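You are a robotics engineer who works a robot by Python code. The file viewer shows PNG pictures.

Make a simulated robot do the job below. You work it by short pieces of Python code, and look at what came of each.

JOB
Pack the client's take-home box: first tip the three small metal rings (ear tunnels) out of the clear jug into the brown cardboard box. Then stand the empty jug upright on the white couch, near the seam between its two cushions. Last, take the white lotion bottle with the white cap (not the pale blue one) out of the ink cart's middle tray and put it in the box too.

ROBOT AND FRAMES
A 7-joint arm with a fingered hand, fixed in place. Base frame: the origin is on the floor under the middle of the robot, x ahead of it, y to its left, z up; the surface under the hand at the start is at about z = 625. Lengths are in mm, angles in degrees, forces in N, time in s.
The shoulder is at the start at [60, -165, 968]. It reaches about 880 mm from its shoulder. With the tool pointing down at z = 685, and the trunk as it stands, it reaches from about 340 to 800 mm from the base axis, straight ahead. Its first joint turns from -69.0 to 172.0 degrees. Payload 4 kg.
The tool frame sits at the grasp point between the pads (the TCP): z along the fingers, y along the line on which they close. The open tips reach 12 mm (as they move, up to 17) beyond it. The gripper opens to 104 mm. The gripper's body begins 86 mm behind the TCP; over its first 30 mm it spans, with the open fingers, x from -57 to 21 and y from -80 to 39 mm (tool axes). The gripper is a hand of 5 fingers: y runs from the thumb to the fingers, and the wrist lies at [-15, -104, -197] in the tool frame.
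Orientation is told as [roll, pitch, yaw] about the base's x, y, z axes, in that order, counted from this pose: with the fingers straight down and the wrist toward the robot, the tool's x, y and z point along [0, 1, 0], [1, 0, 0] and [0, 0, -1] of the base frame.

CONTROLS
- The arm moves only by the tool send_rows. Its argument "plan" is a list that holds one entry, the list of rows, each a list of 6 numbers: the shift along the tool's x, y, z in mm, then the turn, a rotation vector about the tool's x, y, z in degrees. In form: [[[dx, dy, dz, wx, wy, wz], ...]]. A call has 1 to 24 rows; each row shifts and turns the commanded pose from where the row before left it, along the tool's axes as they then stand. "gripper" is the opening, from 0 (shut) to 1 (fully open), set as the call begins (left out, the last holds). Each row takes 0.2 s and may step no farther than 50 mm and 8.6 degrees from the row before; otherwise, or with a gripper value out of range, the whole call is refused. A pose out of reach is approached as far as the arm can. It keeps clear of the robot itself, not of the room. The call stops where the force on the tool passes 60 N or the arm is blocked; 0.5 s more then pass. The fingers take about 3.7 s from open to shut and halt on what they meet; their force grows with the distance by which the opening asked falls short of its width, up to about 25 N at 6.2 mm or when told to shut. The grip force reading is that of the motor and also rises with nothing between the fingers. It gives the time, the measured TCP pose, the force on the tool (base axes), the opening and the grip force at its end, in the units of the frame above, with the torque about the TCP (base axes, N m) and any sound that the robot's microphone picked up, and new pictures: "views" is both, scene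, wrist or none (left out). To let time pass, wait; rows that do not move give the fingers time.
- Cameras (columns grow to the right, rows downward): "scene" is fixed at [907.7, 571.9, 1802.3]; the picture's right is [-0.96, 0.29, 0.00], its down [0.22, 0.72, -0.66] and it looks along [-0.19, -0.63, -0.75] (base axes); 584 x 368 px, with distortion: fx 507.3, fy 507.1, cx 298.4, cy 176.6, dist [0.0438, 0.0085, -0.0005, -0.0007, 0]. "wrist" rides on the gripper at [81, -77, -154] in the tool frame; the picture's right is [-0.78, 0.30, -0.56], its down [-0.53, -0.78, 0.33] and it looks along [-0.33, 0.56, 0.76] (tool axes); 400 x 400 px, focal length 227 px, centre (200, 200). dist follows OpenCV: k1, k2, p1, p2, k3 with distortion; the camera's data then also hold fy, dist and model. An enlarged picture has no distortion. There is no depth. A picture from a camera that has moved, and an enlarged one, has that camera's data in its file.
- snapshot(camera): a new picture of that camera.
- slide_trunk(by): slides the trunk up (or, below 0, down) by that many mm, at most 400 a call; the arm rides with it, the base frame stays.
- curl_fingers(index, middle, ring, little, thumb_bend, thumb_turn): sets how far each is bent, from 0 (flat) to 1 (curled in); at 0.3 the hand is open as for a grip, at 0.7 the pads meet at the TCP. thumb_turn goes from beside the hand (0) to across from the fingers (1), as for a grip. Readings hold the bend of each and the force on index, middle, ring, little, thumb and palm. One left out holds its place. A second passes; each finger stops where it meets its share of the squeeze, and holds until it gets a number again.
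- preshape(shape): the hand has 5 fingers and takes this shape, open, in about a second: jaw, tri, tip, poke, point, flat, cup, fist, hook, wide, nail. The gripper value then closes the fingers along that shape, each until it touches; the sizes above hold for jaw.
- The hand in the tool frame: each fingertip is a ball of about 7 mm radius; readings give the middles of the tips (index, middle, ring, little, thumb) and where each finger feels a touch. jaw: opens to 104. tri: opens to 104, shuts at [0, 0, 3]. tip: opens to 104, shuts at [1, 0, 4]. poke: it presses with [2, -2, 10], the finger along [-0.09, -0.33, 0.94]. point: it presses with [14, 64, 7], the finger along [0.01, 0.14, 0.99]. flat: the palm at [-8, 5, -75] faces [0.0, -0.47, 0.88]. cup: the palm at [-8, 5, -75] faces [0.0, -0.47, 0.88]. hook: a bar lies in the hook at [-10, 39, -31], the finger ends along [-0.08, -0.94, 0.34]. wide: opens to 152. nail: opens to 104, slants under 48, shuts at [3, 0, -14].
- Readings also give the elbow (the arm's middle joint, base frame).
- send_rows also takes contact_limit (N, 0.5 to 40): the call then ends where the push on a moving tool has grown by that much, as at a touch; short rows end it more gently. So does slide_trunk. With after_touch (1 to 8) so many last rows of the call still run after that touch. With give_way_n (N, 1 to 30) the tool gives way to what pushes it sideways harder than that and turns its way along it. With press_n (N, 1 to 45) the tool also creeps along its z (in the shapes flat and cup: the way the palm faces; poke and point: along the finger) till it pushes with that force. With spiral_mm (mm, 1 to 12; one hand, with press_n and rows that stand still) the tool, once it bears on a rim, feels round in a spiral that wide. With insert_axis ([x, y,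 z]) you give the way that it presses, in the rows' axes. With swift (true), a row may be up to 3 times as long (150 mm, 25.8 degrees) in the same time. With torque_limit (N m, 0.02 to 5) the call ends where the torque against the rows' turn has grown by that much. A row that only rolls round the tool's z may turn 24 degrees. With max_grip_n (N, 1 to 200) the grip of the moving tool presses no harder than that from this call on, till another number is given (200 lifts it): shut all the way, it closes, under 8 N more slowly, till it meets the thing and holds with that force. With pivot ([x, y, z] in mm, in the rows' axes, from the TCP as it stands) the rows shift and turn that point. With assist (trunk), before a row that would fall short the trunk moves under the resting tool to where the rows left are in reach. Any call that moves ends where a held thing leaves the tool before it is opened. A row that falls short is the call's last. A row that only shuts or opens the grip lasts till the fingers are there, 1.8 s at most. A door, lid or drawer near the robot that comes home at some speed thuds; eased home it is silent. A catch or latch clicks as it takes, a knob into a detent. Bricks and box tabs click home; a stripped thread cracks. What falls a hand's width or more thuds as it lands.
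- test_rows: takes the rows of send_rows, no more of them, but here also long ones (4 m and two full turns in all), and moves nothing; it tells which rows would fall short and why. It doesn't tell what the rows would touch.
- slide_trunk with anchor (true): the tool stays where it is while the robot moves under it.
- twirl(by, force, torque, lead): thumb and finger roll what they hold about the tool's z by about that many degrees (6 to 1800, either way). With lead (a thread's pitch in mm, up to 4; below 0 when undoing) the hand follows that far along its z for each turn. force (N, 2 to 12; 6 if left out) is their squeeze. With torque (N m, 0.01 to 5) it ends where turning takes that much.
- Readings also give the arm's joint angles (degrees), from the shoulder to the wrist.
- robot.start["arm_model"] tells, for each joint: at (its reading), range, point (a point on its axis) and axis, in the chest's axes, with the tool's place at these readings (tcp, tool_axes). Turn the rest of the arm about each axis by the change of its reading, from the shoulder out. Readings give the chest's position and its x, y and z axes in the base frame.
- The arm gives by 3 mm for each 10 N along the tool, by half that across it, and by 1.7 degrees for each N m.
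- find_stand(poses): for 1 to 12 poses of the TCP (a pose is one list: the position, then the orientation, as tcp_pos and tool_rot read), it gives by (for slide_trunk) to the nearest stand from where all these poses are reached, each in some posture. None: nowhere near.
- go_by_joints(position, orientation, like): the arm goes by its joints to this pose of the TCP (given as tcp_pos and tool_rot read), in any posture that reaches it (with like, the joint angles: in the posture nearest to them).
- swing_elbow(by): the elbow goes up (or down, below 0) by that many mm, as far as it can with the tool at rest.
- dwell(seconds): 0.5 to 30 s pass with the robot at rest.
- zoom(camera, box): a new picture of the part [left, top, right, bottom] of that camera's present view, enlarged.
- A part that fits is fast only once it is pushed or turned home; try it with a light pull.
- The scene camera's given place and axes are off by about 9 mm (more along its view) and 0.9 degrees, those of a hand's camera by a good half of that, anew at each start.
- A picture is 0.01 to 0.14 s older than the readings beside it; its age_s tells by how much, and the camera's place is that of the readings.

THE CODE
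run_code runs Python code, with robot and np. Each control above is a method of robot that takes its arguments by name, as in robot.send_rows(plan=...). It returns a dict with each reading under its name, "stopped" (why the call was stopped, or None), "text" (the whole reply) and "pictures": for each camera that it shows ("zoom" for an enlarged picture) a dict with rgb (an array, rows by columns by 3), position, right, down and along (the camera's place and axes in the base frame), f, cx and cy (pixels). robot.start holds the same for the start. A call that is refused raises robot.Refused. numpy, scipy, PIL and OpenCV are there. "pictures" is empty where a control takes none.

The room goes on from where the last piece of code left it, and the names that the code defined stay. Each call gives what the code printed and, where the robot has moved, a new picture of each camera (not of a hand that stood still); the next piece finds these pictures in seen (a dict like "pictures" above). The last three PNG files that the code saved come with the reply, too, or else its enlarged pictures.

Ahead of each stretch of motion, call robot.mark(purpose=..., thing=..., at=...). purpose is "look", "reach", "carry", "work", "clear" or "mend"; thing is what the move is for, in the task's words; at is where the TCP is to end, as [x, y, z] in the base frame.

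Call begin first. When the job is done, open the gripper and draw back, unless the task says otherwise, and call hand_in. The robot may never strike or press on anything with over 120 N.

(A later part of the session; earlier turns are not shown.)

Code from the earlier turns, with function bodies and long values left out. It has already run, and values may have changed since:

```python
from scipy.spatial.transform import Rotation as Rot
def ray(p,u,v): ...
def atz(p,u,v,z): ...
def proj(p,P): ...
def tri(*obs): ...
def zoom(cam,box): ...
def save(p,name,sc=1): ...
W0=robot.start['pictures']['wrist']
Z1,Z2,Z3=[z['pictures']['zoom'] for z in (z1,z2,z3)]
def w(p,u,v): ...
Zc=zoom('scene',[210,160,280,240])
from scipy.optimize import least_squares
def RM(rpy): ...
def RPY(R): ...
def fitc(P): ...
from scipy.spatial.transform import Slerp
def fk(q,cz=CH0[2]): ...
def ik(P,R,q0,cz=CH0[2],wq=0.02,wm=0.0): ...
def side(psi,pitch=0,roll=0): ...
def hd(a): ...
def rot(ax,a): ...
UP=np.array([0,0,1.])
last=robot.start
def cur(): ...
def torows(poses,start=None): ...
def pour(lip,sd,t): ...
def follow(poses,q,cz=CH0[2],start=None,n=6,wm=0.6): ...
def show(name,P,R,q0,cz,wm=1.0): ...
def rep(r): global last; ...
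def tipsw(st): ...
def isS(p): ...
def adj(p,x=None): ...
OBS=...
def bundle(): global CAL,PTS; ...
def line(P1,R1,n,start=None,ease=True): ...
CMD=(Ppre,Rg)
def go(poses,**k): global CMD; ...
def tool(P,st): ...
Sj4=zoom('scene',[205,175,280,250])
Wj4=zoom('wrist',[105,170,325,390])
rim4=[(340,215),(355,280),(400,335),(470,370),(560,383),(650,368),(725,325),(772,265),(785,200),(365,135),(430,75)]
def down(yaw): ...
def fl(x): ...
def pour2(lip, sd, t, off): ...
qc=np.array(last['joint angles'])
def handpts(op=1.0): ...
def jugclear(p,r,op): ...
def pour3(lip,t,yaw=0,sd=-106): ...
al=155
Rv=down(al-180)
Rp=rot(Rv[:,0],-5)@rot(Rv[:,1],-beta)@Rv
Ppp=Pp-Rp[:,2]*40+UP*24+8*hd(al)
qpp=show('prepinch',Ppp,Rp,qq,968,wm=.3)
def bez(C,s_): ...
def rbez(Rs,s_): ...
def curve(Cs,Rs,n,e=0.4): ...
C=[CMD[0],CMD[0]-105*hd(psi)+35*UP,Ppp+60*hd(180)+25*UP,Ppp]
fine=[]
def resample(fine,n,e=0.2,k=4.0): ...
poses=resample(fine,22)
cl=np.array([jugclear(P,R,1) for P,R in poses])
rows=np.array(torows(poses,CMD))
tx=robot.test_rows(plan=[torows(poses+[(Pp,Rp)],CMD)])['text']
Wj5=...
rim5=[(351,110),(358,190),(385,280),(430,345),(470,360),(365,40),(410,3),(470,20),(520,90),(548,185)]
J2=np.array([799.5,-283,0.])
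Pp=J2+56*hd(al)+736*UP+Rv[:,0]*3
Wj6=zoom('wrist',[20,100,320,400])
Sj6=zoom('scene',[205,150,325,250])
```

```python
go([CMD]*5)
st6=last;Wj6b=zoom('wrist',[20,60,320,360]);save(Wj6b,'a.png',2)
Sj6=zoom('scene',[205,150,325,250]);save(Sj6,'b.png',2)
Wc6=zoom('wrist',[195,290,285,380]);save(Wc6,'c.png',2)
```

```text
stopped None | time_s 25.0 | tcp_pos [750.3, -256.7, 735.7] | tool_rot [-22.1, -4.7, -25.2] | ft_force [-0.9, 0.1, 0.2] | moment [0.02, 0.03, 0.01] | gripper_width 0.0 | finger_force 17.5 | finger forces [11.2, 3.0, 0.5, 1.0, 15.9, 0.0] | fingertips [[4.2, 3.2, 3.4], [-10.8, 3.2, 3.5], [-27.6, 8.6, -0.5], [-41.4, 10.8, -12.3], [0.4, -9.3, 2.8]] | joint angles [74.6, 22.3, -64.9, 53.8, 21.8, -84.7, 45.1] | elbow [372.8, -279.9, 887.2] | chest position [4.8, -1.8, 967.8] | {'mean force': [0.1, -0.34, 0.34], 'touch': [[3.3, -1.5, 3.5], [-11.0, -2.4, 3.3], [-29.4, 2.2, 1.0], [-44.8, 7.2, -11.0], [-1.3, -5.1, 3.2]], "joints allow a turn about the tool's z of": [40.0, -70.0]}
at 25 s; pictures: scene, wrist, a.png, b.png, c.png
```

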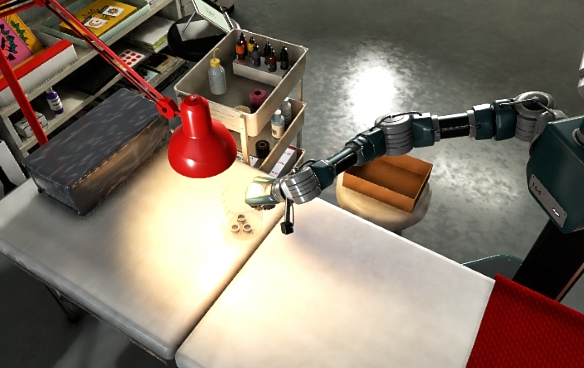

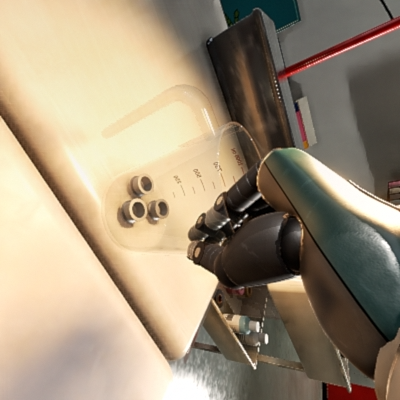

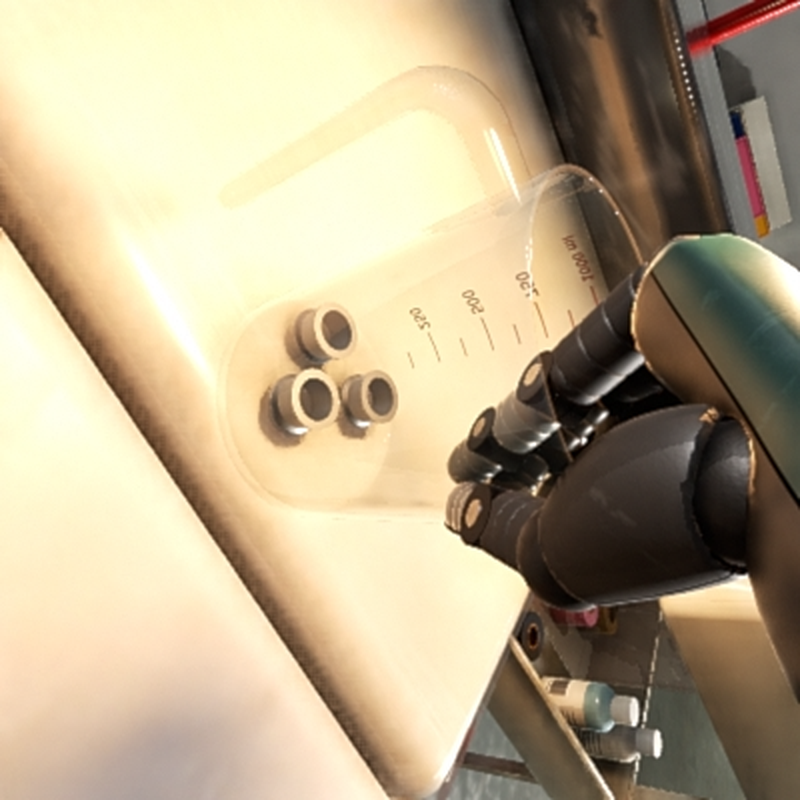

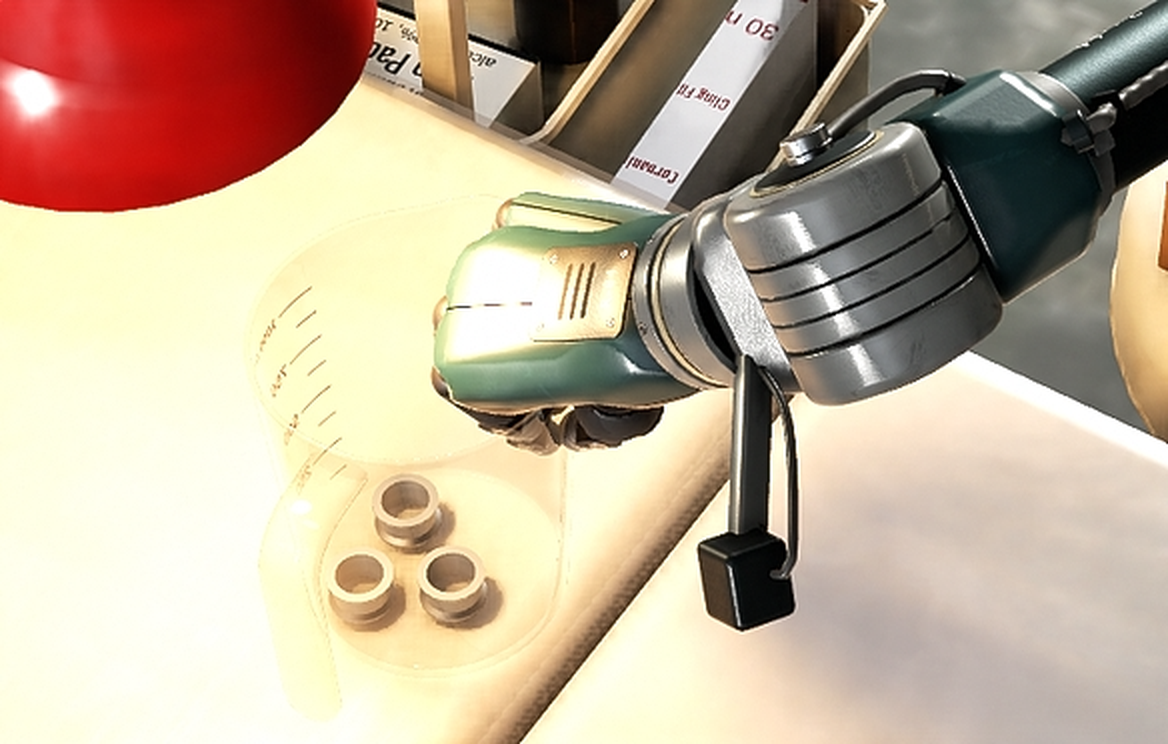

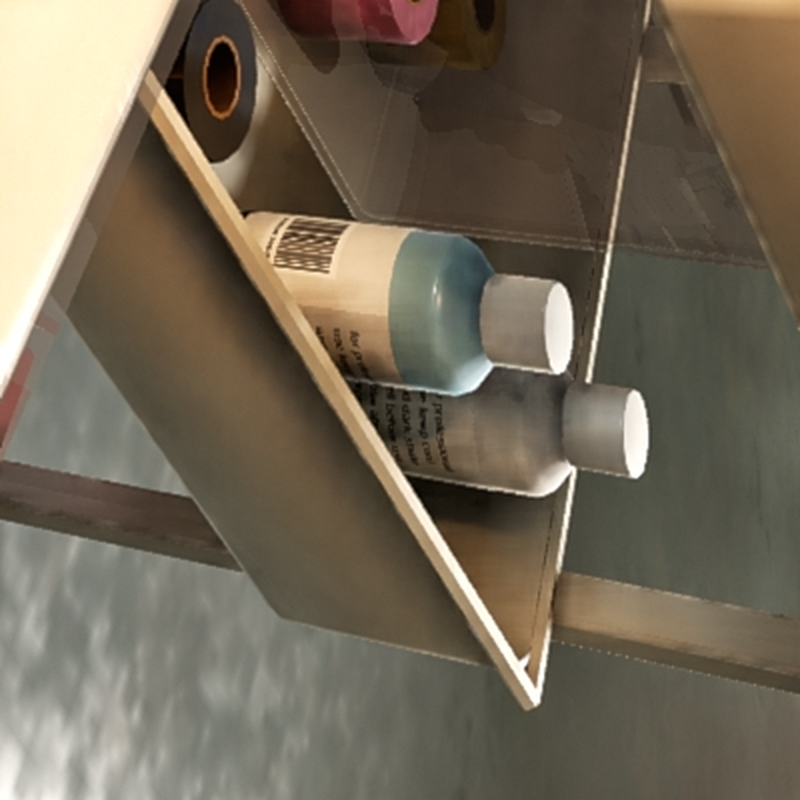

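```python
robot.mark(purpose='carry',thing='clear jug with the rings, to the box',at=[300,-390,740])
go(line(Pp+[-14,3,30],Rp,5,CMD))
st7=last;Wj7=zoom('wrist',[20,60,320,360]);save(Wj7,'a.png',2)
Sj7=zoom('scene',[205,150,325,250]);save(Sj7,'b.png',2)
```

```text
stopped None | time_s 26.5 | tcp_pos [736.4, -255.2, 765.0] | tool_rot [-22.0, -4.7, -25.2] | ft_force [-0.8, 0.3, -2.5] | moment [0.07, 0.13, 0.01] | gripper_width 0.0 | finger_force 25.3 | finger forces [15.3, 4.9, 1.2, 2.0, 22.9, 0.0] | fingertips [[5.2, 2.5, 4.4], [-10.2, 1.6, 3.5], [-27.6, 6.3, -1.1], [-42.0, 11.1, -11.8], [0.4, -9.3, 2.8]] | joint angles [76.4, 25.0, -65.1, 60.0, 23.8, -89.5, 45.1] | elbow [369.9, -293.1, 899.8] | chest position [4.8, -1.9, 967.7] | {'touch': [[5.8, -2.1, 3.5], [-9.8, -2.4, 2.8], [-28.2, 2.0, -0.7], [-44.1, 5.6, -11.2], [-0.2, -5.2, 2.8]], "joints allow a turn about the tool's z of": [50.0, -80.0]}
at 26 s; pictures: scene, wrist, a.png, b.png
```

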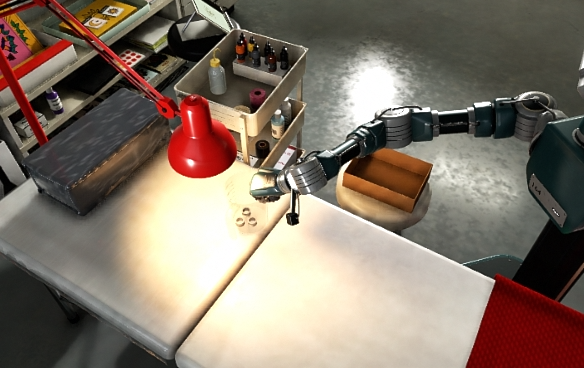

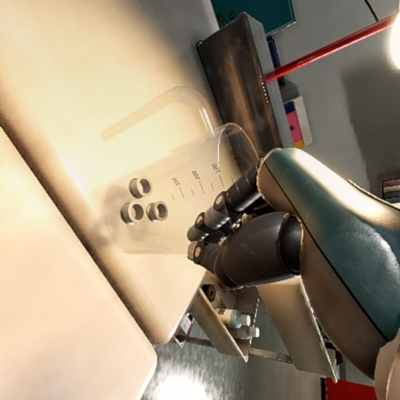

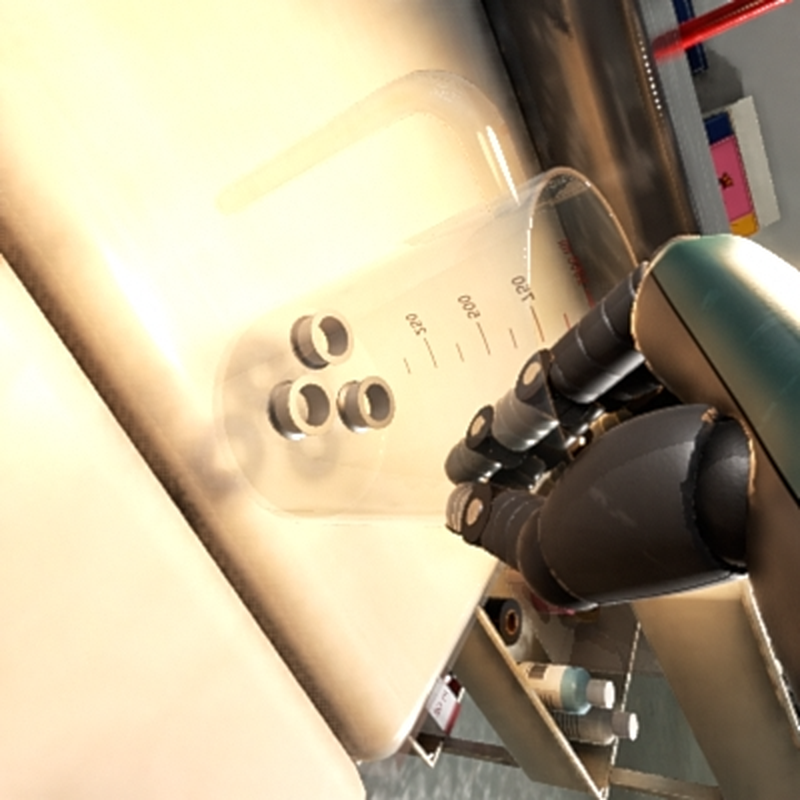

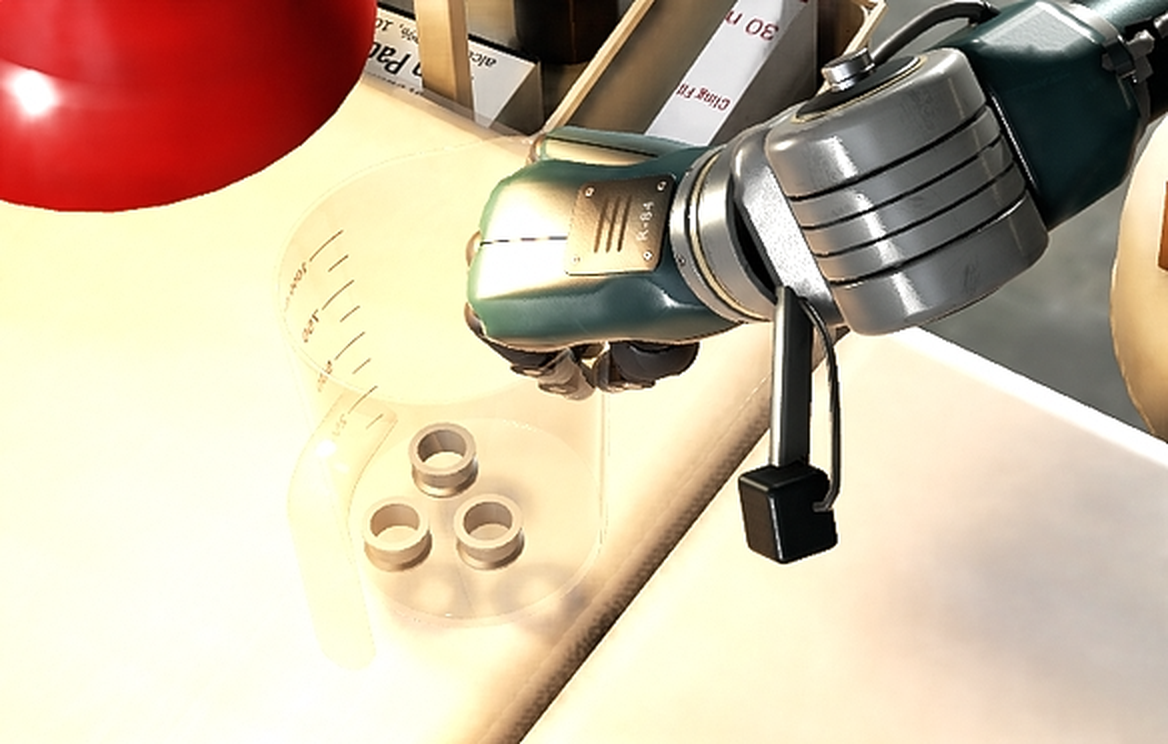

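```python
# jug model in the tool frame
JC=np.array([797,-286,0.]);Rj=RM(st6['tool_rot']);Pj=np.array(st6['tcp_pos'])
JP=[JC+hd(a)*(50+9.5*s_)+UP*(626+145*s_) for a in range(0,360,20) for s_ in (0,.33,.66,1)]+[JC+73*hd(-135)+770*UP,JC+100*hd(45)+760*UP,JC+98*hd(45)+655*UP]
JT=(np.array(JP)-Pj)@Rj
BOX=np.array([atz(adj(Z3),*q,567) for q in [(165,146),(232,46),(440,122),(385,231)]]);BC=BOX.mean(0);print(BOX,BC)
bu=hd(-45);bv=hd(45)
def envclear(h,rad):
    u=(h-BC)@bu;v=(h-BC)@bv
    du=np.abs(u)-123;dv=np.abs(v)-88
    dw=np.where((du<0)&(dv<0),-np.maximum(du,dv),np.hypot(np.maximum(du,0),np.maximum(dv,0)))
    box=np.hypot(dw,np.maximum(h[:,2]-568,0))-rad
    couch=np.hypot(np.maximum(-(h-[590,-362,0])@hd(43),0),np.maximum(h[:,2]-627,0))-rad
    cart=np.hypot(np.hypot(np.maximum((h-[423,-884,0])@hd(133),0),np.maximum(-(h-[423,-884,0])@hd(43),0)),np.maximum(h[:,2]-800,0))-rad
    return [int(box.min()),int(couch.min()),int(cart.min()),int((h[:,2]-rad).min())]
def allclear(p,r):
    H=handpts(0);return envclear(H[:,:3]@r.T+p,H[:,3]),envclear(JT@r.T+p,0)
SD=-105
LT=Rj.T@(JC+59*hd(SD)+771*UP-Pj);print(LT)
def pour3(lip,t,yaw=0):
    R=rot(UP,yaw)@rot(np.cross(UP,hd(SD)),t)@Rp
    return np.array(lip)-R@LT,R
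qn=np.array(last['joint angles'])
for yaw in (0,-10,-20):
  for dz in (0,120):
    L=BC+30*bv+0*bu;L[2]=0
    way=[pour3([530,-385,790],20,yaw/2),pour3(L+[50,10,720],55,yaw),pour3(L+UP*660,72,yaw),pour3(L+UP*615,90,yaw),pour3(L+UP*585,105,yaw),pour3(L+UP*580,120,yaw),pour3(L+UP*598,130,yaw)]
    print('yaw',yaw,dz);follow(way,qn,968+dz,start=CMD,wm=.3)
    if dz==0:
        print([allclear(*x) for x in way]);print(robot.test_rows(plan=[torows(way,CMD)])['text'].split('\n')[0])
```

```text
[[ 426.4 -455.5  567. ]
 [ 300.3 -579.   567. ]
 [ 126.3 -405.   567. ]
 [ 250.2 -281.8  567. ]] [ 275.8 -430.3  567. ]
[-71.2  67.9  -3.3]
yaw 0 0
[ 500. -291.  782.] q [ 58.  69. -50. 123.  48. -94.  69.] err 0.0 elbow [ 184. -476.  904.] wrist [ 399. -250.  978.]
[ 315. -316.  761.] q [ 51. 127. -78. 142.  80. -17.  62.] err 0.0 elbow [ -86. -447. 1090.] wrist [ 184. -385.  929.]
[ 261. -340.  720.] q [  88.  137. -114.  130.  125.  -32.    3.] err 0.0 elbow [-178. -409.  966.] wrist [ 119. -453.  852.]
[ 255. -361.  690.] q [ 106.  139. -129.  113.  141.  -48.  -11.] err 0.0 elbow [-175. -398.  885.] wrist [ 104. -506.  770.]
[ 250. -381.  667.] q [ 119.  140. -138.   98.  150.  -61.  -16.] err 0.0 elbow [-155. -392.  833.] wrist [  95. -540.  698.]
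[ 244. -402.  663.] q [ 129.  142. -144.   85.  156.  -75.  -13.] err 0.0 elbow [-132. -384.  791.] wrist [  89. -562.  643.]
[ 241. -416.  678.] q [ 134.  144. -143.   80.  159.  -82.   -7.] err 0.0 elbow [-122. -375.  771.] wrist [  87. -570.  625.]
[([250, 142, 327, 769], [191, 30, 263, 656]), ([168, 199, 419, 736], [114, 72, 371, 644]), ([130, 227, 433, 687], [71, 97, 391, 624]), ([104, 235, 420, 645], [51, 102, 382, 610]), ([55, 248, 409, 612], [35, 115, 374, 581]), ([27, 265, 397, 591], [43, 138, 357, 576]), ([27, 276, 391, 576], [59, 166, 345, 595])]
every row is in reach
yaw 0 120
[ 500. -291.  782.] q [ 45.  68. -58. 120.  33. -80.  77.] err 0.0 elbow [ 170. -473.  993.] wrist [ 400. -250.  978.]
[ 315. -316.  761.] q [  53.  111. -101.  133.    3.  -13.  124.] err 0.0 elbow [ -26. -489. 1148.] wrist [ 184. -385.  929.]
[ 261. -340.  720.] q [  84.  120. -137.  118.    2.   16.  118.] err 0.0 elbow [ -96. -468. 1089.] wrist [ 119. -453.  852.]
[ 255. -361.  690.] q [  71.   97. -147.   97.   48.   52.   91.] err 0.0 elbow [  28. -504. 1081.] wrist [ 104. -506.  770.]
[ 250. -381.  667.] q [  44.   77. -139.   77.   62.   83.   96.] err 0.0 elbow [ 110. -494. 1015.] wrist [  95. -540.  698.]
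[ 244. -402.  663.] q [  25.   67. -125.   58.   67.  101.  111.] err 0.0 elbow [ 112. -472.  949.] wrist [  89. -562.  643.]
[ 241. -416.  678.] q [  16.   64. -114.   50.   66.  109.  121.] err 0.0 elbow [  98. -462.  927.] wrist [  87. -570.  625.]
yaw -10 0
[ 509. -289.  782.] q [ 58.  65. -51. 121.  45. -99.  73.] err 0.0 elbow [ 201. -466.  895.] wrist [ 412. -239.  978.]
[ 330. -311.  761.] q [ 47. 125. -74. 144.  50. -22. 101.] err 6.6 elbow [ -66. -455. 1094.] wrist [ 193. -364.  928.]
[ 273. -335.  720.] q [  54.  130. -104.  136.   40.   10.   99.] err 0.0 elbow [-108. -438. 1082.] wrist [ 114. -421.  852.]
[ 264. -355.  690.] q [  56.  120. -119.  120.   43.   36.  100.] err 0.0 elbow [ -74. -468. 1045.] wrist [  91. -471.  770.]
[ 255. -373.  667.] q [  57.  107. -131.  105.   50.   61.  101.] err 0.0 elbow [ -19. -494. 1004.] wrist [  76. -503.  698.]
[ 246. -393.  663.] q [  49.   94. -135.   93.   59.   86.  105.] err 0.0 elbow [  45. -505.  962.] wrist [  66. -524.  643.]
[ 240. -406.  678.] q [  39.   89. -129.   88.   63.   98.  110.] err 0.0 elbow [  63. -505.  944.] wrist [  63. -531.  625.]
[([254, 142, 326, 769], [194, 30, 258, 656]), ([169, 189, 425, 736], [118, 69, 363, 644]), ([127, 216, 442, 687], [74, 93, 384, 624]), ([99, 225, 433, 645], [50, 98, 378, 610]), ([56, 240, 423, 612], [34, 110, 372, 581]), ([27, 257, 415, 591], [42, 133, 363, 576]), ([27, 269, 411, 576], [62, 161, 355, 595])]
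would fall short: row 2 (row 2: joint 4 at its end (1 is at the shoulder); short by 32.0 mm and 6.0 degrees; another posture of the arm reaches the last pose; with assist the robot looks for a place from which the rows are in reach)
yaw -10 120
[ 509. -289.  782.] q [ 45.  64. -57. 118.  32. -85.  80.] err 0.0 elbow [ 183. -464.  982.] wrist [ 412. -239.  978.]
[ 330. -311.  761.] q [ 41. 108. -92. 137.  -8. -27. 144.] err 0.0 elbow [   4. -495. 1151.] wrist [ 189. -357.  929.]
[ 273. -335.  720.] q [  95.  127. -143.  123.  -36.    6.  156.] err 0.0 elbow [-134. -442. 1053.] wrist [ 114. -421.  852.]
[ 264. -355.  690.] q [ 122.  147. -147.  103.  -47.   40.  163.] err 4.8 elbow [-168. -359.  925.] wrist [  91. -474.  775.]
[ 255. -373.  667.] q [ 131.  147. -147.   86.  -38.   60.  160.] err 33.7 elbow [-138. -359.  891.] wrist [  81. -528.  729.]
[ 246. -393.  663.] q [ 145.  147. -147.   64.  -35.   81.  162.] err 48.9 elbow [ -88. -359.  851.] wrist [  74. -572.  675.]
[ 240. -406.  678.] q [ 154.  147. -147.   49.  -33.   94.  164.] err 47.9 elbow [ -48. -359.  830.] wrist [  72. -586.  637.]
yaw -20 0
[ 517. -288.  782.] q [  59.   62.  -51.  119.   43. -103.   76.] err 0.0 elbow [ 217. -456.  888.] wrist [ 425. -229.  978.]
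[ 345. -310.  761.] q [ 33. 123. -62. 144.  35. -27. 128.] err 19.5 elbow [ -24. -461. 1115.] wrist [ 212. -350.  928.]
[ 286. -332.  720.] q [  65.  131. -110.  141.  -20.   -7.  162.] err 0.0 elbow [-133. -433. 1050.] wrist [ 114. -389.  852.]
[ 274. -350.  690.] q [  93.  139. -133.  126.  -13.   17.  149.] err 0.0 elbow [-187. -398.  939.] wrist [  83. -434.  770.]
[ 262. -367.  667.] q [ 104.  141. -144.  112.   -0.   35.  140.] err 0.0 elbow [-184. -389.  888.] wrist [  63. -463.  698.]
[ 250. -384.  663.] q [ 117.  147. -147.  100.   -5.   51.  151.] err 2.9 elbow [-182. -359.  828.] wrist [  50. -484.  646.]
[ 242. -396.  678.] q [ 118.  147. -147.   96.   -1.   59.  154.] err 11.1 elbow [-177. -359.  820.] wrist [  46. -497.  636.]
[([257, 142, 324, 769], [197, 30, 254, 656]), ([170, 181, 427, 736], [121, 69, 355, 644]), ([124, 206, 449, 687], [76, 93, 378, 624]), ([95, 216, 443, 645], [50, 98, 375, 610]), ([57, 231, 437, 612], [34, 108, 372, 581]), ([28, 249, 433, 591], [42, 131, 369, 576]), ([27, 261, 430, 576], [64, 159, 367, 595])]
would fall short: row 2, 3, 4, 7 (row 2: joint 4 at its end (1 is at the shoulder); short by 44.0 mm and 9.0 degrees; another posture of the arm reaches the last pose; with assist the robot looks for a place from which the rows are in reach)
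yaw -20 120
[ 517. -288.  782.] q [ 46.  61. -57. 115.  31. -90.  82.] err 0.0 elbow [ 197. -454.  971.] wrist [ 425. -229.  978.]
[ 345. -310.  761.] q [ 29. 104. -80. 139.  -5. -40. 152.] err 0.0 elbow [  32. -500. 1144.] wrist [ 199. -330.  929.]
[ 286. -332.  720.] q [  93.  124. -146.  127.  -45.  -10.  171.] err 0.0 elbow [-121. -452. 1060.] wrist [ 114. -389.  852.]
[ 274. -350.  690.] q [ 117.  147. -147.  110.  -46.   28.  167.] err 23.3 elbow [-181. -359.  945.] wrist [  86. -450.  792.]
[ 262. -367.  667.] q [ 124.  147. -147.   94.  -32.   46.  160.] err 54.8 elbow [-162. -359.  918.] wrist [  71. -503.  750.]
[ 250. -384.  663.] q [ 134.  147. -147.   77.  -26.   65.  161.] err 75.9 elbow [-130. -359.  883.] wrist [  60. -549.  707.]
[ 242. -396.  678.] q [ 140.  147. -147.   66.  -23.   78.  163.] err 79.8 elbow [-105. -359.  862.] wrist [  55. -570.  680.]
at 26 s; pictures: scene, wrist
```

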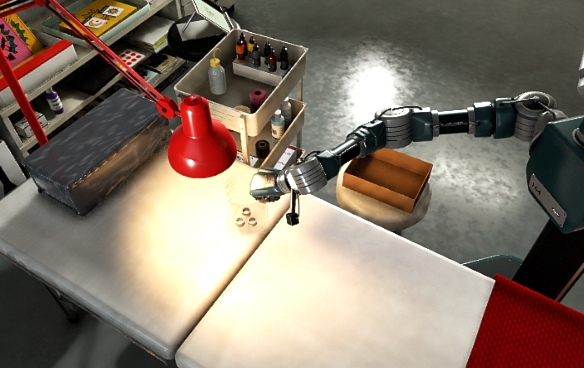

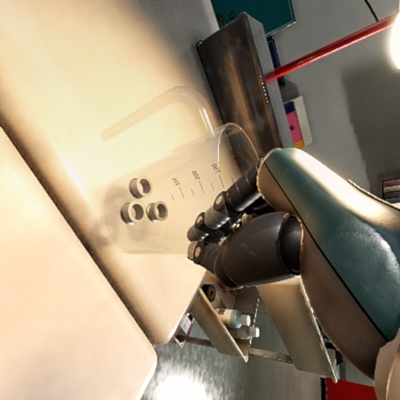

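```python
from scipy.interpolate import PchipInterpolator as PI
lip0=CMD[0]+Rp@LT;print(lip0)
def mkpath(yaw,du,dv=30):
    L=BC+dv*bv+du*bu;L[2]=0
    K=np.array([[0,*lip0,0,0],[1,590,-400,795,14,yaw*.4],[2,*(L+[110,0,745]),42,yaw*.9],[3,*(L+[10,8,655]),70,yaw],[4,*(L+[0,0,607]),90,yaw],[5,*(L+[0,0,575]),105,yaw],[6,*(L+[0,0,570]),120,yaw],[7,*(L+[0,0,592]),132,yaw]])
    f=PI(K[:,0],K[:,1:]);return lambda s_:pour3(f(s_)[:3],f(s_)[3],f(s_)[4])
def sim(poses,q,cz,wm=0.3):
    Q=[q];E=[]
    for P,R in poses:
        q,e=ik(P,R,q,cz,wq=0.1,wm=wm);Q.append(q);E.append(e)
    return np.array(Q),max(E)
for yaw in (0,8,15):
    for du in (0,30):
        f=mkpath(yaw,du);ps=[f(s_) for s_ in np.linspace(0,7,43)[1:]]
        Q,e=sim(ps,qn,968)
        print(yaw,du,'err',round(e,1),'maxstep',np.abs(np.diff(Q,axis=0)).max(0).round(),'q6max',Q[:,5].max().round(),'q4max',Q[:,3].max().round(),Q[18].round(),Q[-1].round(),allclear(*f(6)),allclear(*f(7)))
        print('   ',robot.test_rows(plan=[torows(ps[1::2],CMD)])['text'].split('\n')[0])
```

```text
[ 767.6 -339.8  801.5]
0 0 err 0.4 maxstep [15. 11.  7. 10.  8. 18.  9.] q6max 101.0 q4max 140.0 [ 22. 126. -86. 132.  60.  27.  78.] [ 13.  86. -99.  77.  55. 101. 120.] ([17, 264, 397, 581], [35, 135, 357, 566]) ([18, 277, 390, 563], [55, 167, 343, 589])
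    every row is in reach
0 30 err 0.4 maxstep [13. 10. 13. 11. 15. 12. 19.] q6max -16.0 q4max 135.0 [  86.  130. -113.  127.  123.  -27.    8.] [ 140.  140. -147.   72.  161.  -84.   -7.] ([17, 263, 367, 581], [35, 134, 327, 566]) ([18, 276, 360, 563], [55, 166, 313, 589])
    every row is in reach
8 0 err 0.3 maxstep [ 9. 11. 11. 11. 13. 13. 17.] q6max -23.0 q4max 138.0 [  88.  133. -114.  127.  128.  -36.   -4.] [ 141.  140. -147.   70.  157.  -92.   -5.] ([17, 269, 379, 581], [35, 141, 354, 566]) ([18, 281, 368, 563], [53, 172, 337, 589])
    every row is in reach
8 30 err 0.2 maxstep [ 9. 10. 11. 11. 12. 12. 15.] q6max -26.0 q4max 132.0 [  87.  128. -112.  122.  131.  -36.   -5.] [ 148.  138. -147.   64.  154.  -95.   -2.] ([17, 268, 349, 581], [35, 140, 324, 566]) ([18, 280, 338, 563], [53, 171, 307, 589])
    every row is in reach
15 0 err 0.2 maxstep [ 7. 11.  9. 11. 12. 13. 14.] q6max -29.0 q4max 135.0 [  87.  131. -112.  123.  134.  -42.  -12.] [ 149.  138. -147.   63.  151. -101.   -1.] ([17, 273, 348, 581], [36, 147, 352, 566]) ([17, 285, 341, 563], [50, 176, 333, 589])
    every row is in reach
15 30 err 0.3 maxstep [ 8. 10.  9. 12. 11. 12. 13.] q6max -31.0 q4max 129.0 [  86.  126. -111.  118.  138.  -42.  -14.] [ 157.  137. -147.   56.  147. -105.    1.] ([17, 272, 318, 581], [36, 146, 322, 566]) ([17, 284, 311, 563], [50, 175, 303, 589])
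    every row is in reach
at 26 s; pictures: scene, wrist
```

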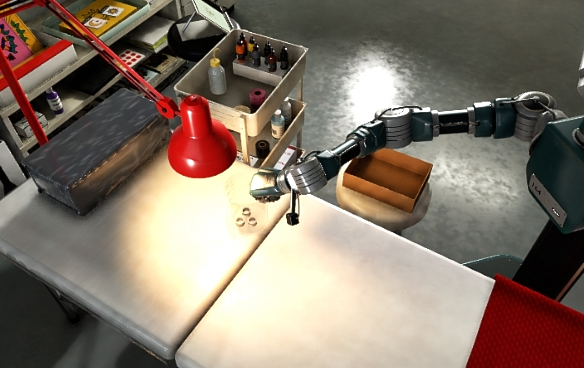

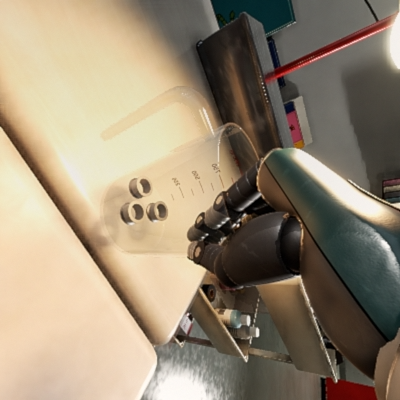

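```python
fp=mkpath(10,0)
ps=resample([fp(s_) for s_ in np.linspace(0,3.3,100)],22,e=0.6,k=6)
print(np.min([np.r_[allclear(*x)] for x in ps],0))
robot.mark(purpose='carry',thing='clear jug with the rings, to the box',at=ps[-1][0].round().tolist())
go(ps)
st8=last;Wj8=zoom('wrist',[20,60,320,360]);save(Wj8,'a.png',2)
Sj8=zoom('scene',[320,100,470,235]);save(Sj8,'b.png',2)
```

```text
[115 125 209 666  57  29 140 613]
stopped None | time_s 31.8 | tcp_pos [255.7, -347.2, 701.5] | tool_rot [53.5, 8.6, -12.2] | ft_force [0.1, 0.8, -1.5] | moment [-0.07, 0.09, -0.05] | gripper_width 0.0 | finger_force 24.7 | finger forces [19.0, 3.3, 0.7, 1.0, 23.2, 0.0] | fingertips [[5.9, 3.2, 4.3], [-10.7, 1.7, 3.3], [-27.3, 5.4, -2.0], [-42.8, 7.0, -13.3], [1.0, -9.3, 1.9]] | joint angles [88.9, 131.1, -117.7, 120.8, 140.7, -40.5, -15.6] | elbow [-150.6, -432.7, 960.3] | chest position [0.2, -3.6, 968.1] | {'touch': [[7.6, -0.1, 4.2], [-9.9, -2.5, 3.1], [-28.0, -0.8, -0.9], [-45.2, 2.6, -12.2], [-0.6, -3.6, 2.6]], "joints allow a turn about the tool's z of": [200.0, -110.0]}
at 32 s; pictures: scene, wrist, a.png, b.png
```

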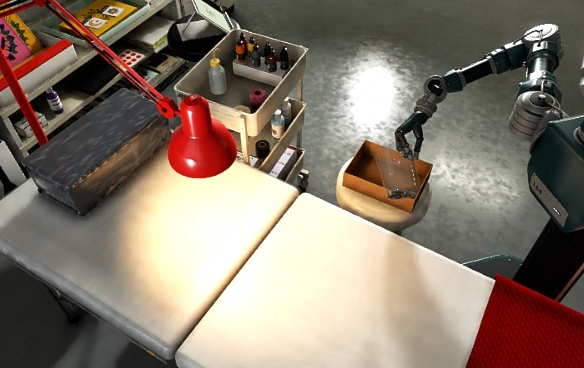

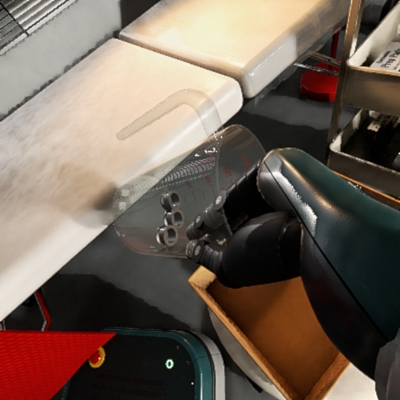

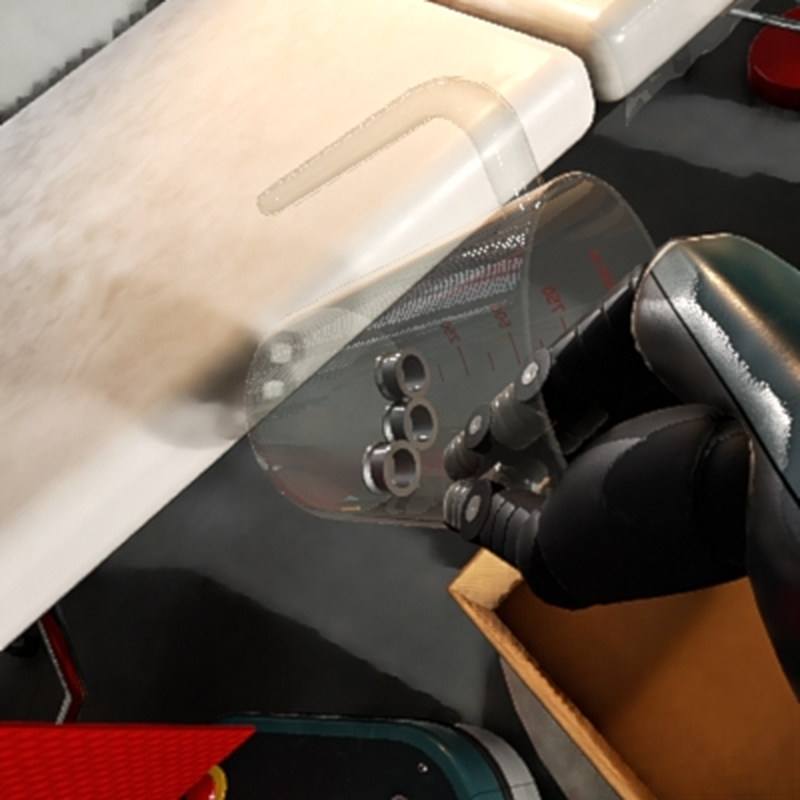

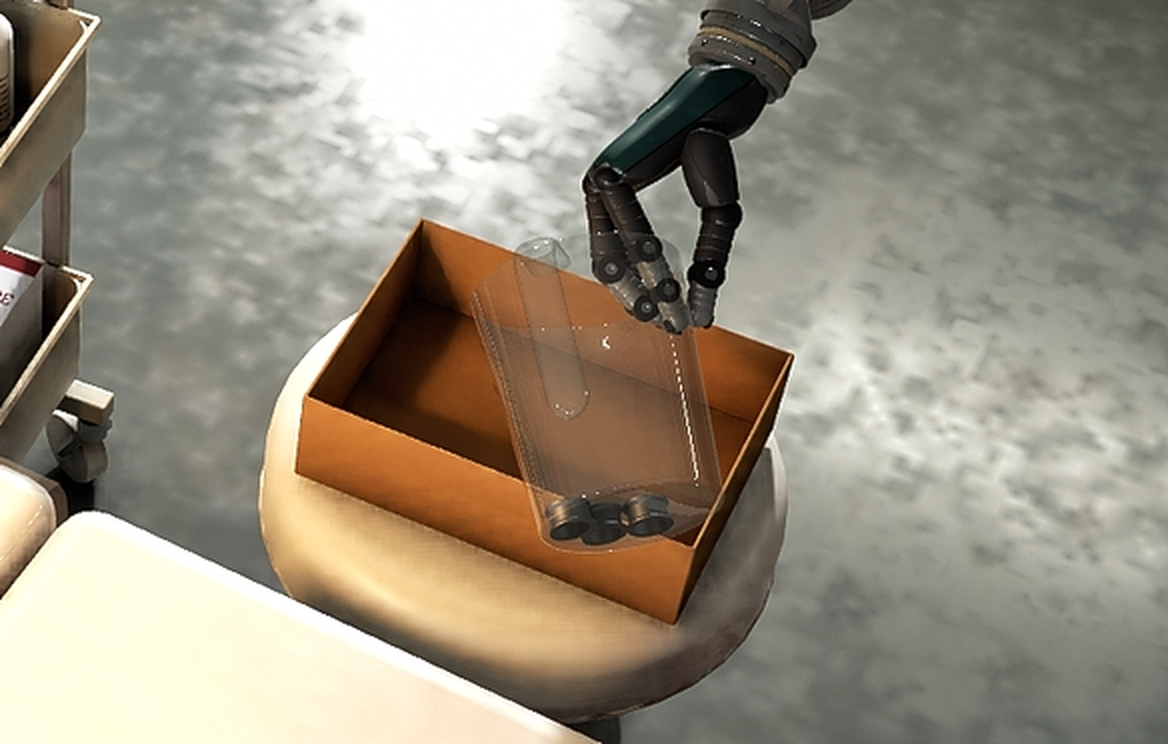

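```python
def tr(*obs): return tri(*[(adj(o[0]),o[1],o[2]) for o in obs])
P,e=tr(w(Sj8,571,406),w(Wj8,267,203));print('handle end',tool(P,st8),e,JT[-1])
P,e=tr(w(Sj8,648,505),w(Wj8,403,468));print('ring',P,e)
print('box corner',tr(w(Sj8,695,547),w(Wj8,448,590)))
ps=resample([fp(s_) for s_ in np.linspace(3.3,6.0,100)],22,e=0.5,k=6)
robot.mark(purpose='work',thing='tip the three metal rings into the brown box',at=ps[-1][0].round().tolist())
go(ps)
st9=last;Wj9=zoom('wrist',[80,80,400,400]);save(Wj9,'a.png',2)
Sj9=zoom('scene',[320,100,470,235]);save(Sj9,'b.png',2)
```

```text
handle end [99.4 78.5 51.6] [1.3, 1.3] [112.3  81.   49. ]
ring [ 293.6 -276.6  626.5] [0.7, 0.7]
box corner (array([ 250.8, -280.4,  569.9]), [0.5, 0.5])
stopped None | time_s 36.7 | tcp_pos [244.4, -412.9, 651.5] | tool_rot [97.8, 10.9, -4.4] | ft_force [0.3, 0.0, -2.2] | moment [-0.03, 0.09, 0.01] | gripper_width 0.0 | finger_force 24.4 | finger forces [18.6, 2.4, 0.9, 0.4, 21.6, 0.1] | fingertips [[5.9, 3.2, 4.3], [-10.0, 1.9, 4.1], [-27.3, 5.4, -2.0], [-41.7, 8.1, -13.5], [-0.2, -8.8, 3.5]] | joint angles [140.1, 140.6, -143.5, 75.1, 146.2, -88.6, -8.6] | elbow [-92.9, -392.1, 760.2] | chest position [-1.6, -4.3, 967.5] | {'touch': [[6.5, -0.2, 3.2], [-9.8, -2.4, 3.5], [-28.3, -1.9, -1.5], [-45.3, 3.6, -10.9], [-0.7, -4.3, 3.8]], "joints allow a turn about the tool's z of": [140.0, -50.0]}
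at 37 s; pictures: scene, wrist, a.png, b.png
```

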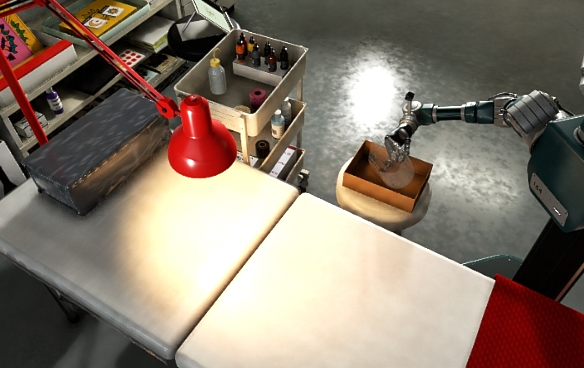

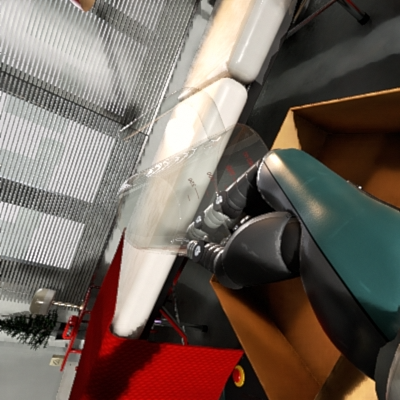

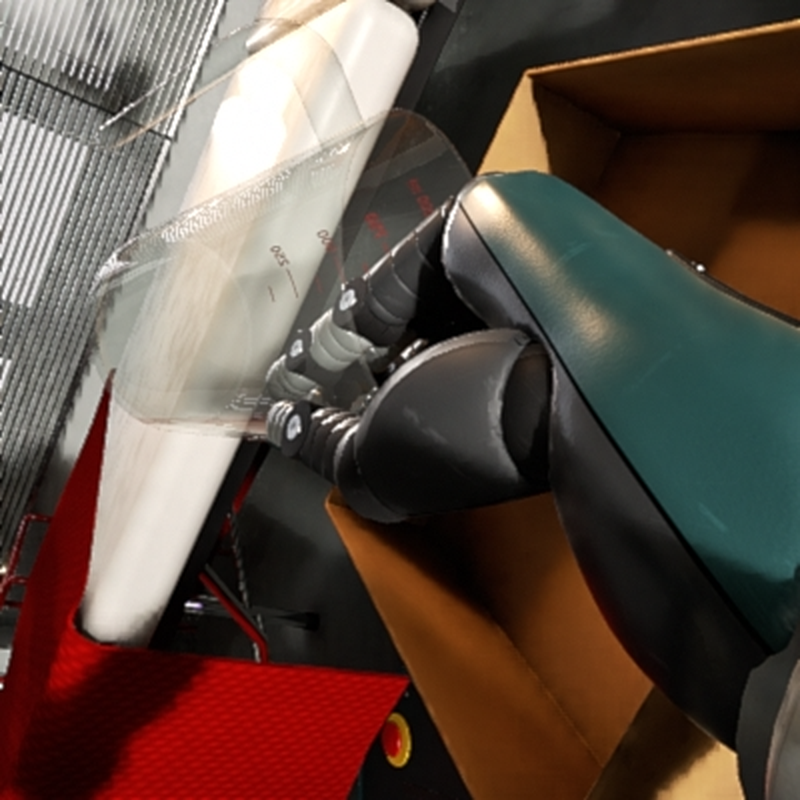

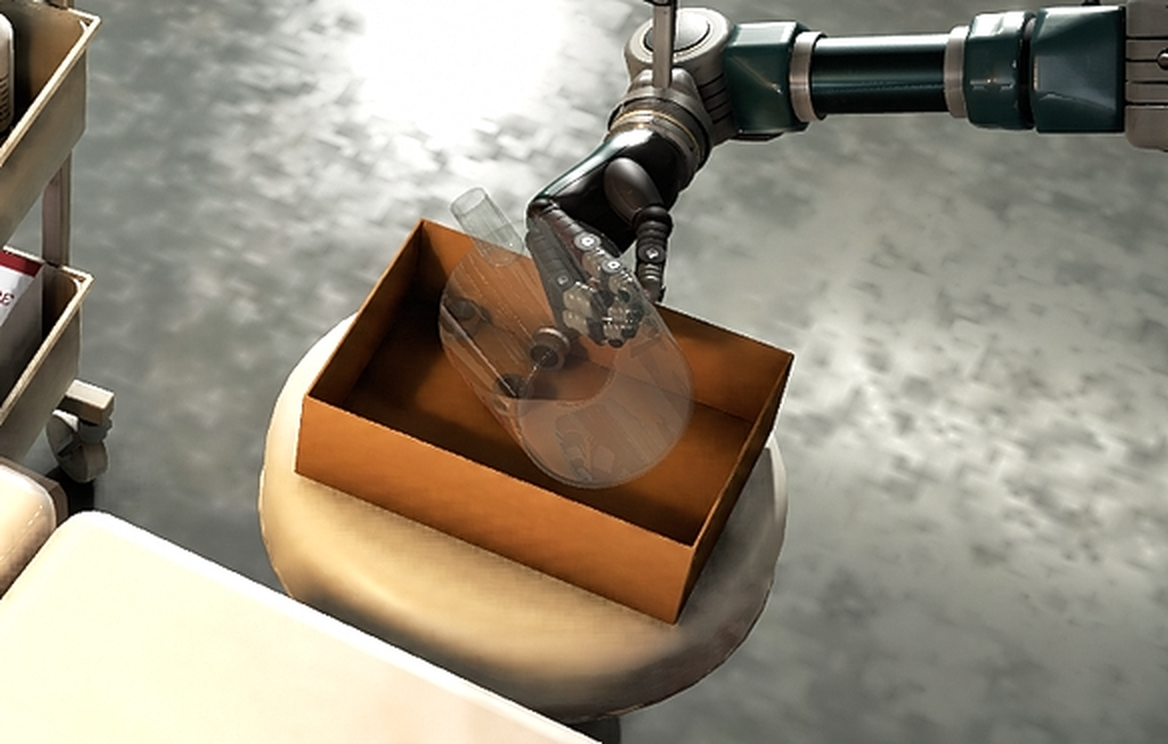

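```python
import time;time.sleep(0.8)
Sj10=zoom('scene',[355,140,420,190]);save(Sj10,'b.png',2)
Wj10=zoom('wrist',[200,120,400,320]);save(Wj10,'a.png',2)
```

```text
at 37 s; pictures: b.png, a.png
```

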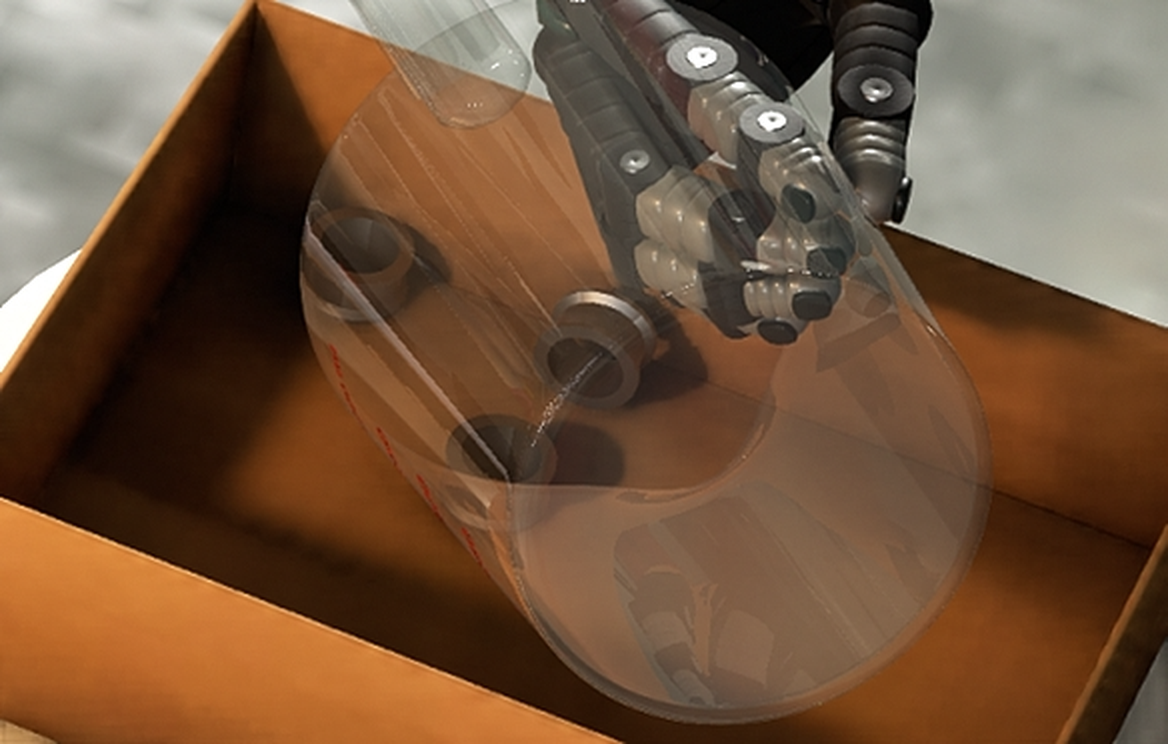

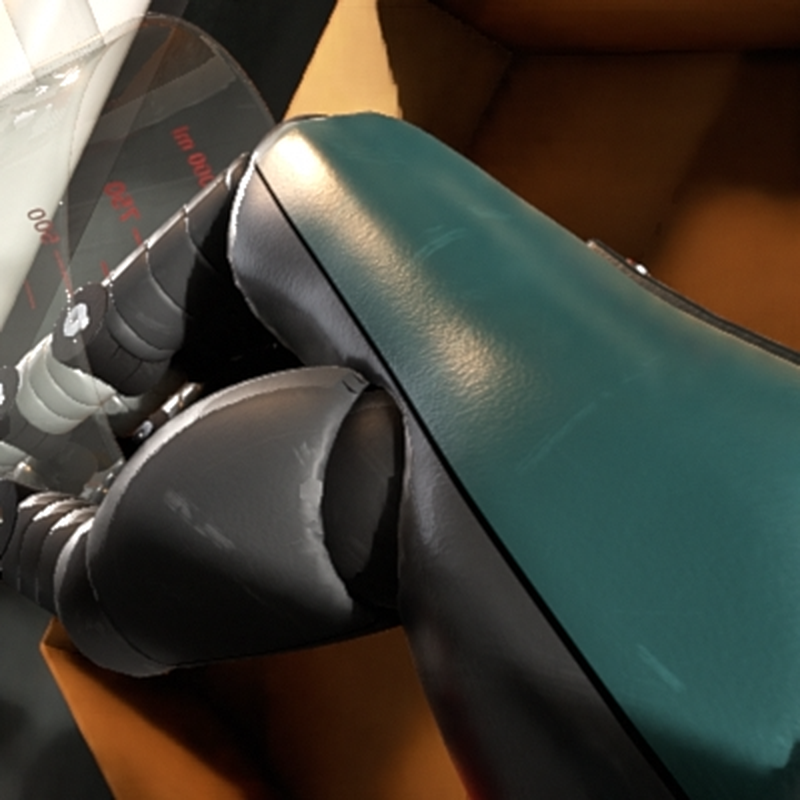

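```python
sa=atz(*w(adj(Zc),1078,345),622);sb=atz(*w(adj(Zc),760,742),622);print(sa,sb,atz(adj(W0),138,205,622),atz(adj(W0),100,55,622))
sd_=(sb-sa)/np.linalg.norm(sb-sa);sn=np.array([sd_[1],-sd_[0],0]);print('start dist',(np.array([786,-310,622])-sa)@sn)
JT2=sa+sd_*((np.array([786,-310,622])-sa)@sd_)+sn*72;JT2[2]=0;print(JT2)
Pend=Pp+(JT2-JC)+28*UP;dl=Pend-fp(0)[0]
fine=[(fp(s_)[0]+dl*max(0,1-s_/2)**1.5+UP*18*np.sin(np.pi*s_/6)**2*(s_/6),fp(s_)[1]) for s_ in np.linspace(6,0,150)]
ps=resample(fine,24,e=0.45,k=6)
rows=np.array(torows(ps,CMD));print(np.linalg.norm(rows[:,3:],axis=1).max(),np.linalg.norm(rows[:,:3],axis=1).max())
print(np.min([np.r_[allclear(*x)] for x in ps],0),min(jugclear(*x,0)[2] for x in ps))
Q,e=sim(ps,np.array(last['joint angles']),968);print(Q[::4].round(),e)
tx=robot.test_rows(plan=[rows.tolist()])['text'];print(tx)
if tx.startswith('every') and e<3:
    robot.mark(purpose='carry',thing='empty jug, to the couch near the seam',at=(Pend-28*UP).round().tolist())
    go(ps)
    st11=last;Wj11=zoom('wrist',[20,60,320,360]);save(Wj11,'a.png',2)
    Sj11=zoom('scene',[205,150,325,250]);save(Sj11,'b.png',2)
    Sb11=zoom('scene',[335,135,440,215]);save(Sb11,'c.png',2)
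```

```text
[ 616.3 -351.7  622. ] [ 754.2 -228.7  622. ] [ 621.3 -350.5  622. ] [ 881.1 -124.1  622. ]
start dist 81.81925739992104
[ 779.5 -302.7    0. ]
7.449099277910927 36.78972145158494
[ 25 122 193 588  32  27 123 567] 72.0
[[ 140.  141. -144.   75.  146.  -89.   -9.]
 [ 128.  142. -134.   95.  135.  -75.   -8.]
 [ 114.  142. -119.  124.  114.  -58.    6.]
 [ 111.  119. -107.  137.   80.  -59.   44.]
 [ 110.   82. -109.  125.   58.  -72.   69.]
 [ 104.   52. -111.   95.   54.  -77.   69.]
 [  98.   28. -111.   61.   56.  -74.   60.]] 0.08666508492711014
every row is in reach
fingertips at the last pose, as now bent (base frame): [[737.0, -271.0, 759.0], [730.0, -284.0, 765.0], [726.0, -297.0, 777.0], [723.0, -306.0, 793.0], [724.0, -270.0, 761.0]]
stopped None | time_s 42.1 | tcp_pos [735.1, -272.6, 765.4] | tool_rot [-21.8, -4.9, -25.1] | ft_force [-0.7, -0.3, -1.4] | moment [0.0, 0.08, -0.04] | gripper_width 0.0 | finger_force 24.6 | finger forces [16.9, 1.7, 1.8, 2.2, 21.9, 0.0] | fingertips [[5.9, 3.2, 4.3], [-11.3, 2.8, 3.2], [-27.3, 5.4, -2.0], [-41.6, 7.6, -11.9], [-0.2, -8.8, 3.5]] | joint angles [89.8, 29.6, -93.9, 61.3, 44.9, -80.9, 55.7] | elbow [364.4, -314.5, 965.9] | chest position [3.5, -2.7, 969.1] | {'touch': [[4.8, -0.8, 4.1], [-10.5, -2.9, 3.8], [-28.3, 0.3, -0.7], [-44.1, 4.1, -12.5], [0.2, -4.4, 3.0]], "joints allow a turn about the tool's z of": [50.0, -80.0]}
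at 42 s; pictures: scene, wrist, a.png, b.png, c.png
```

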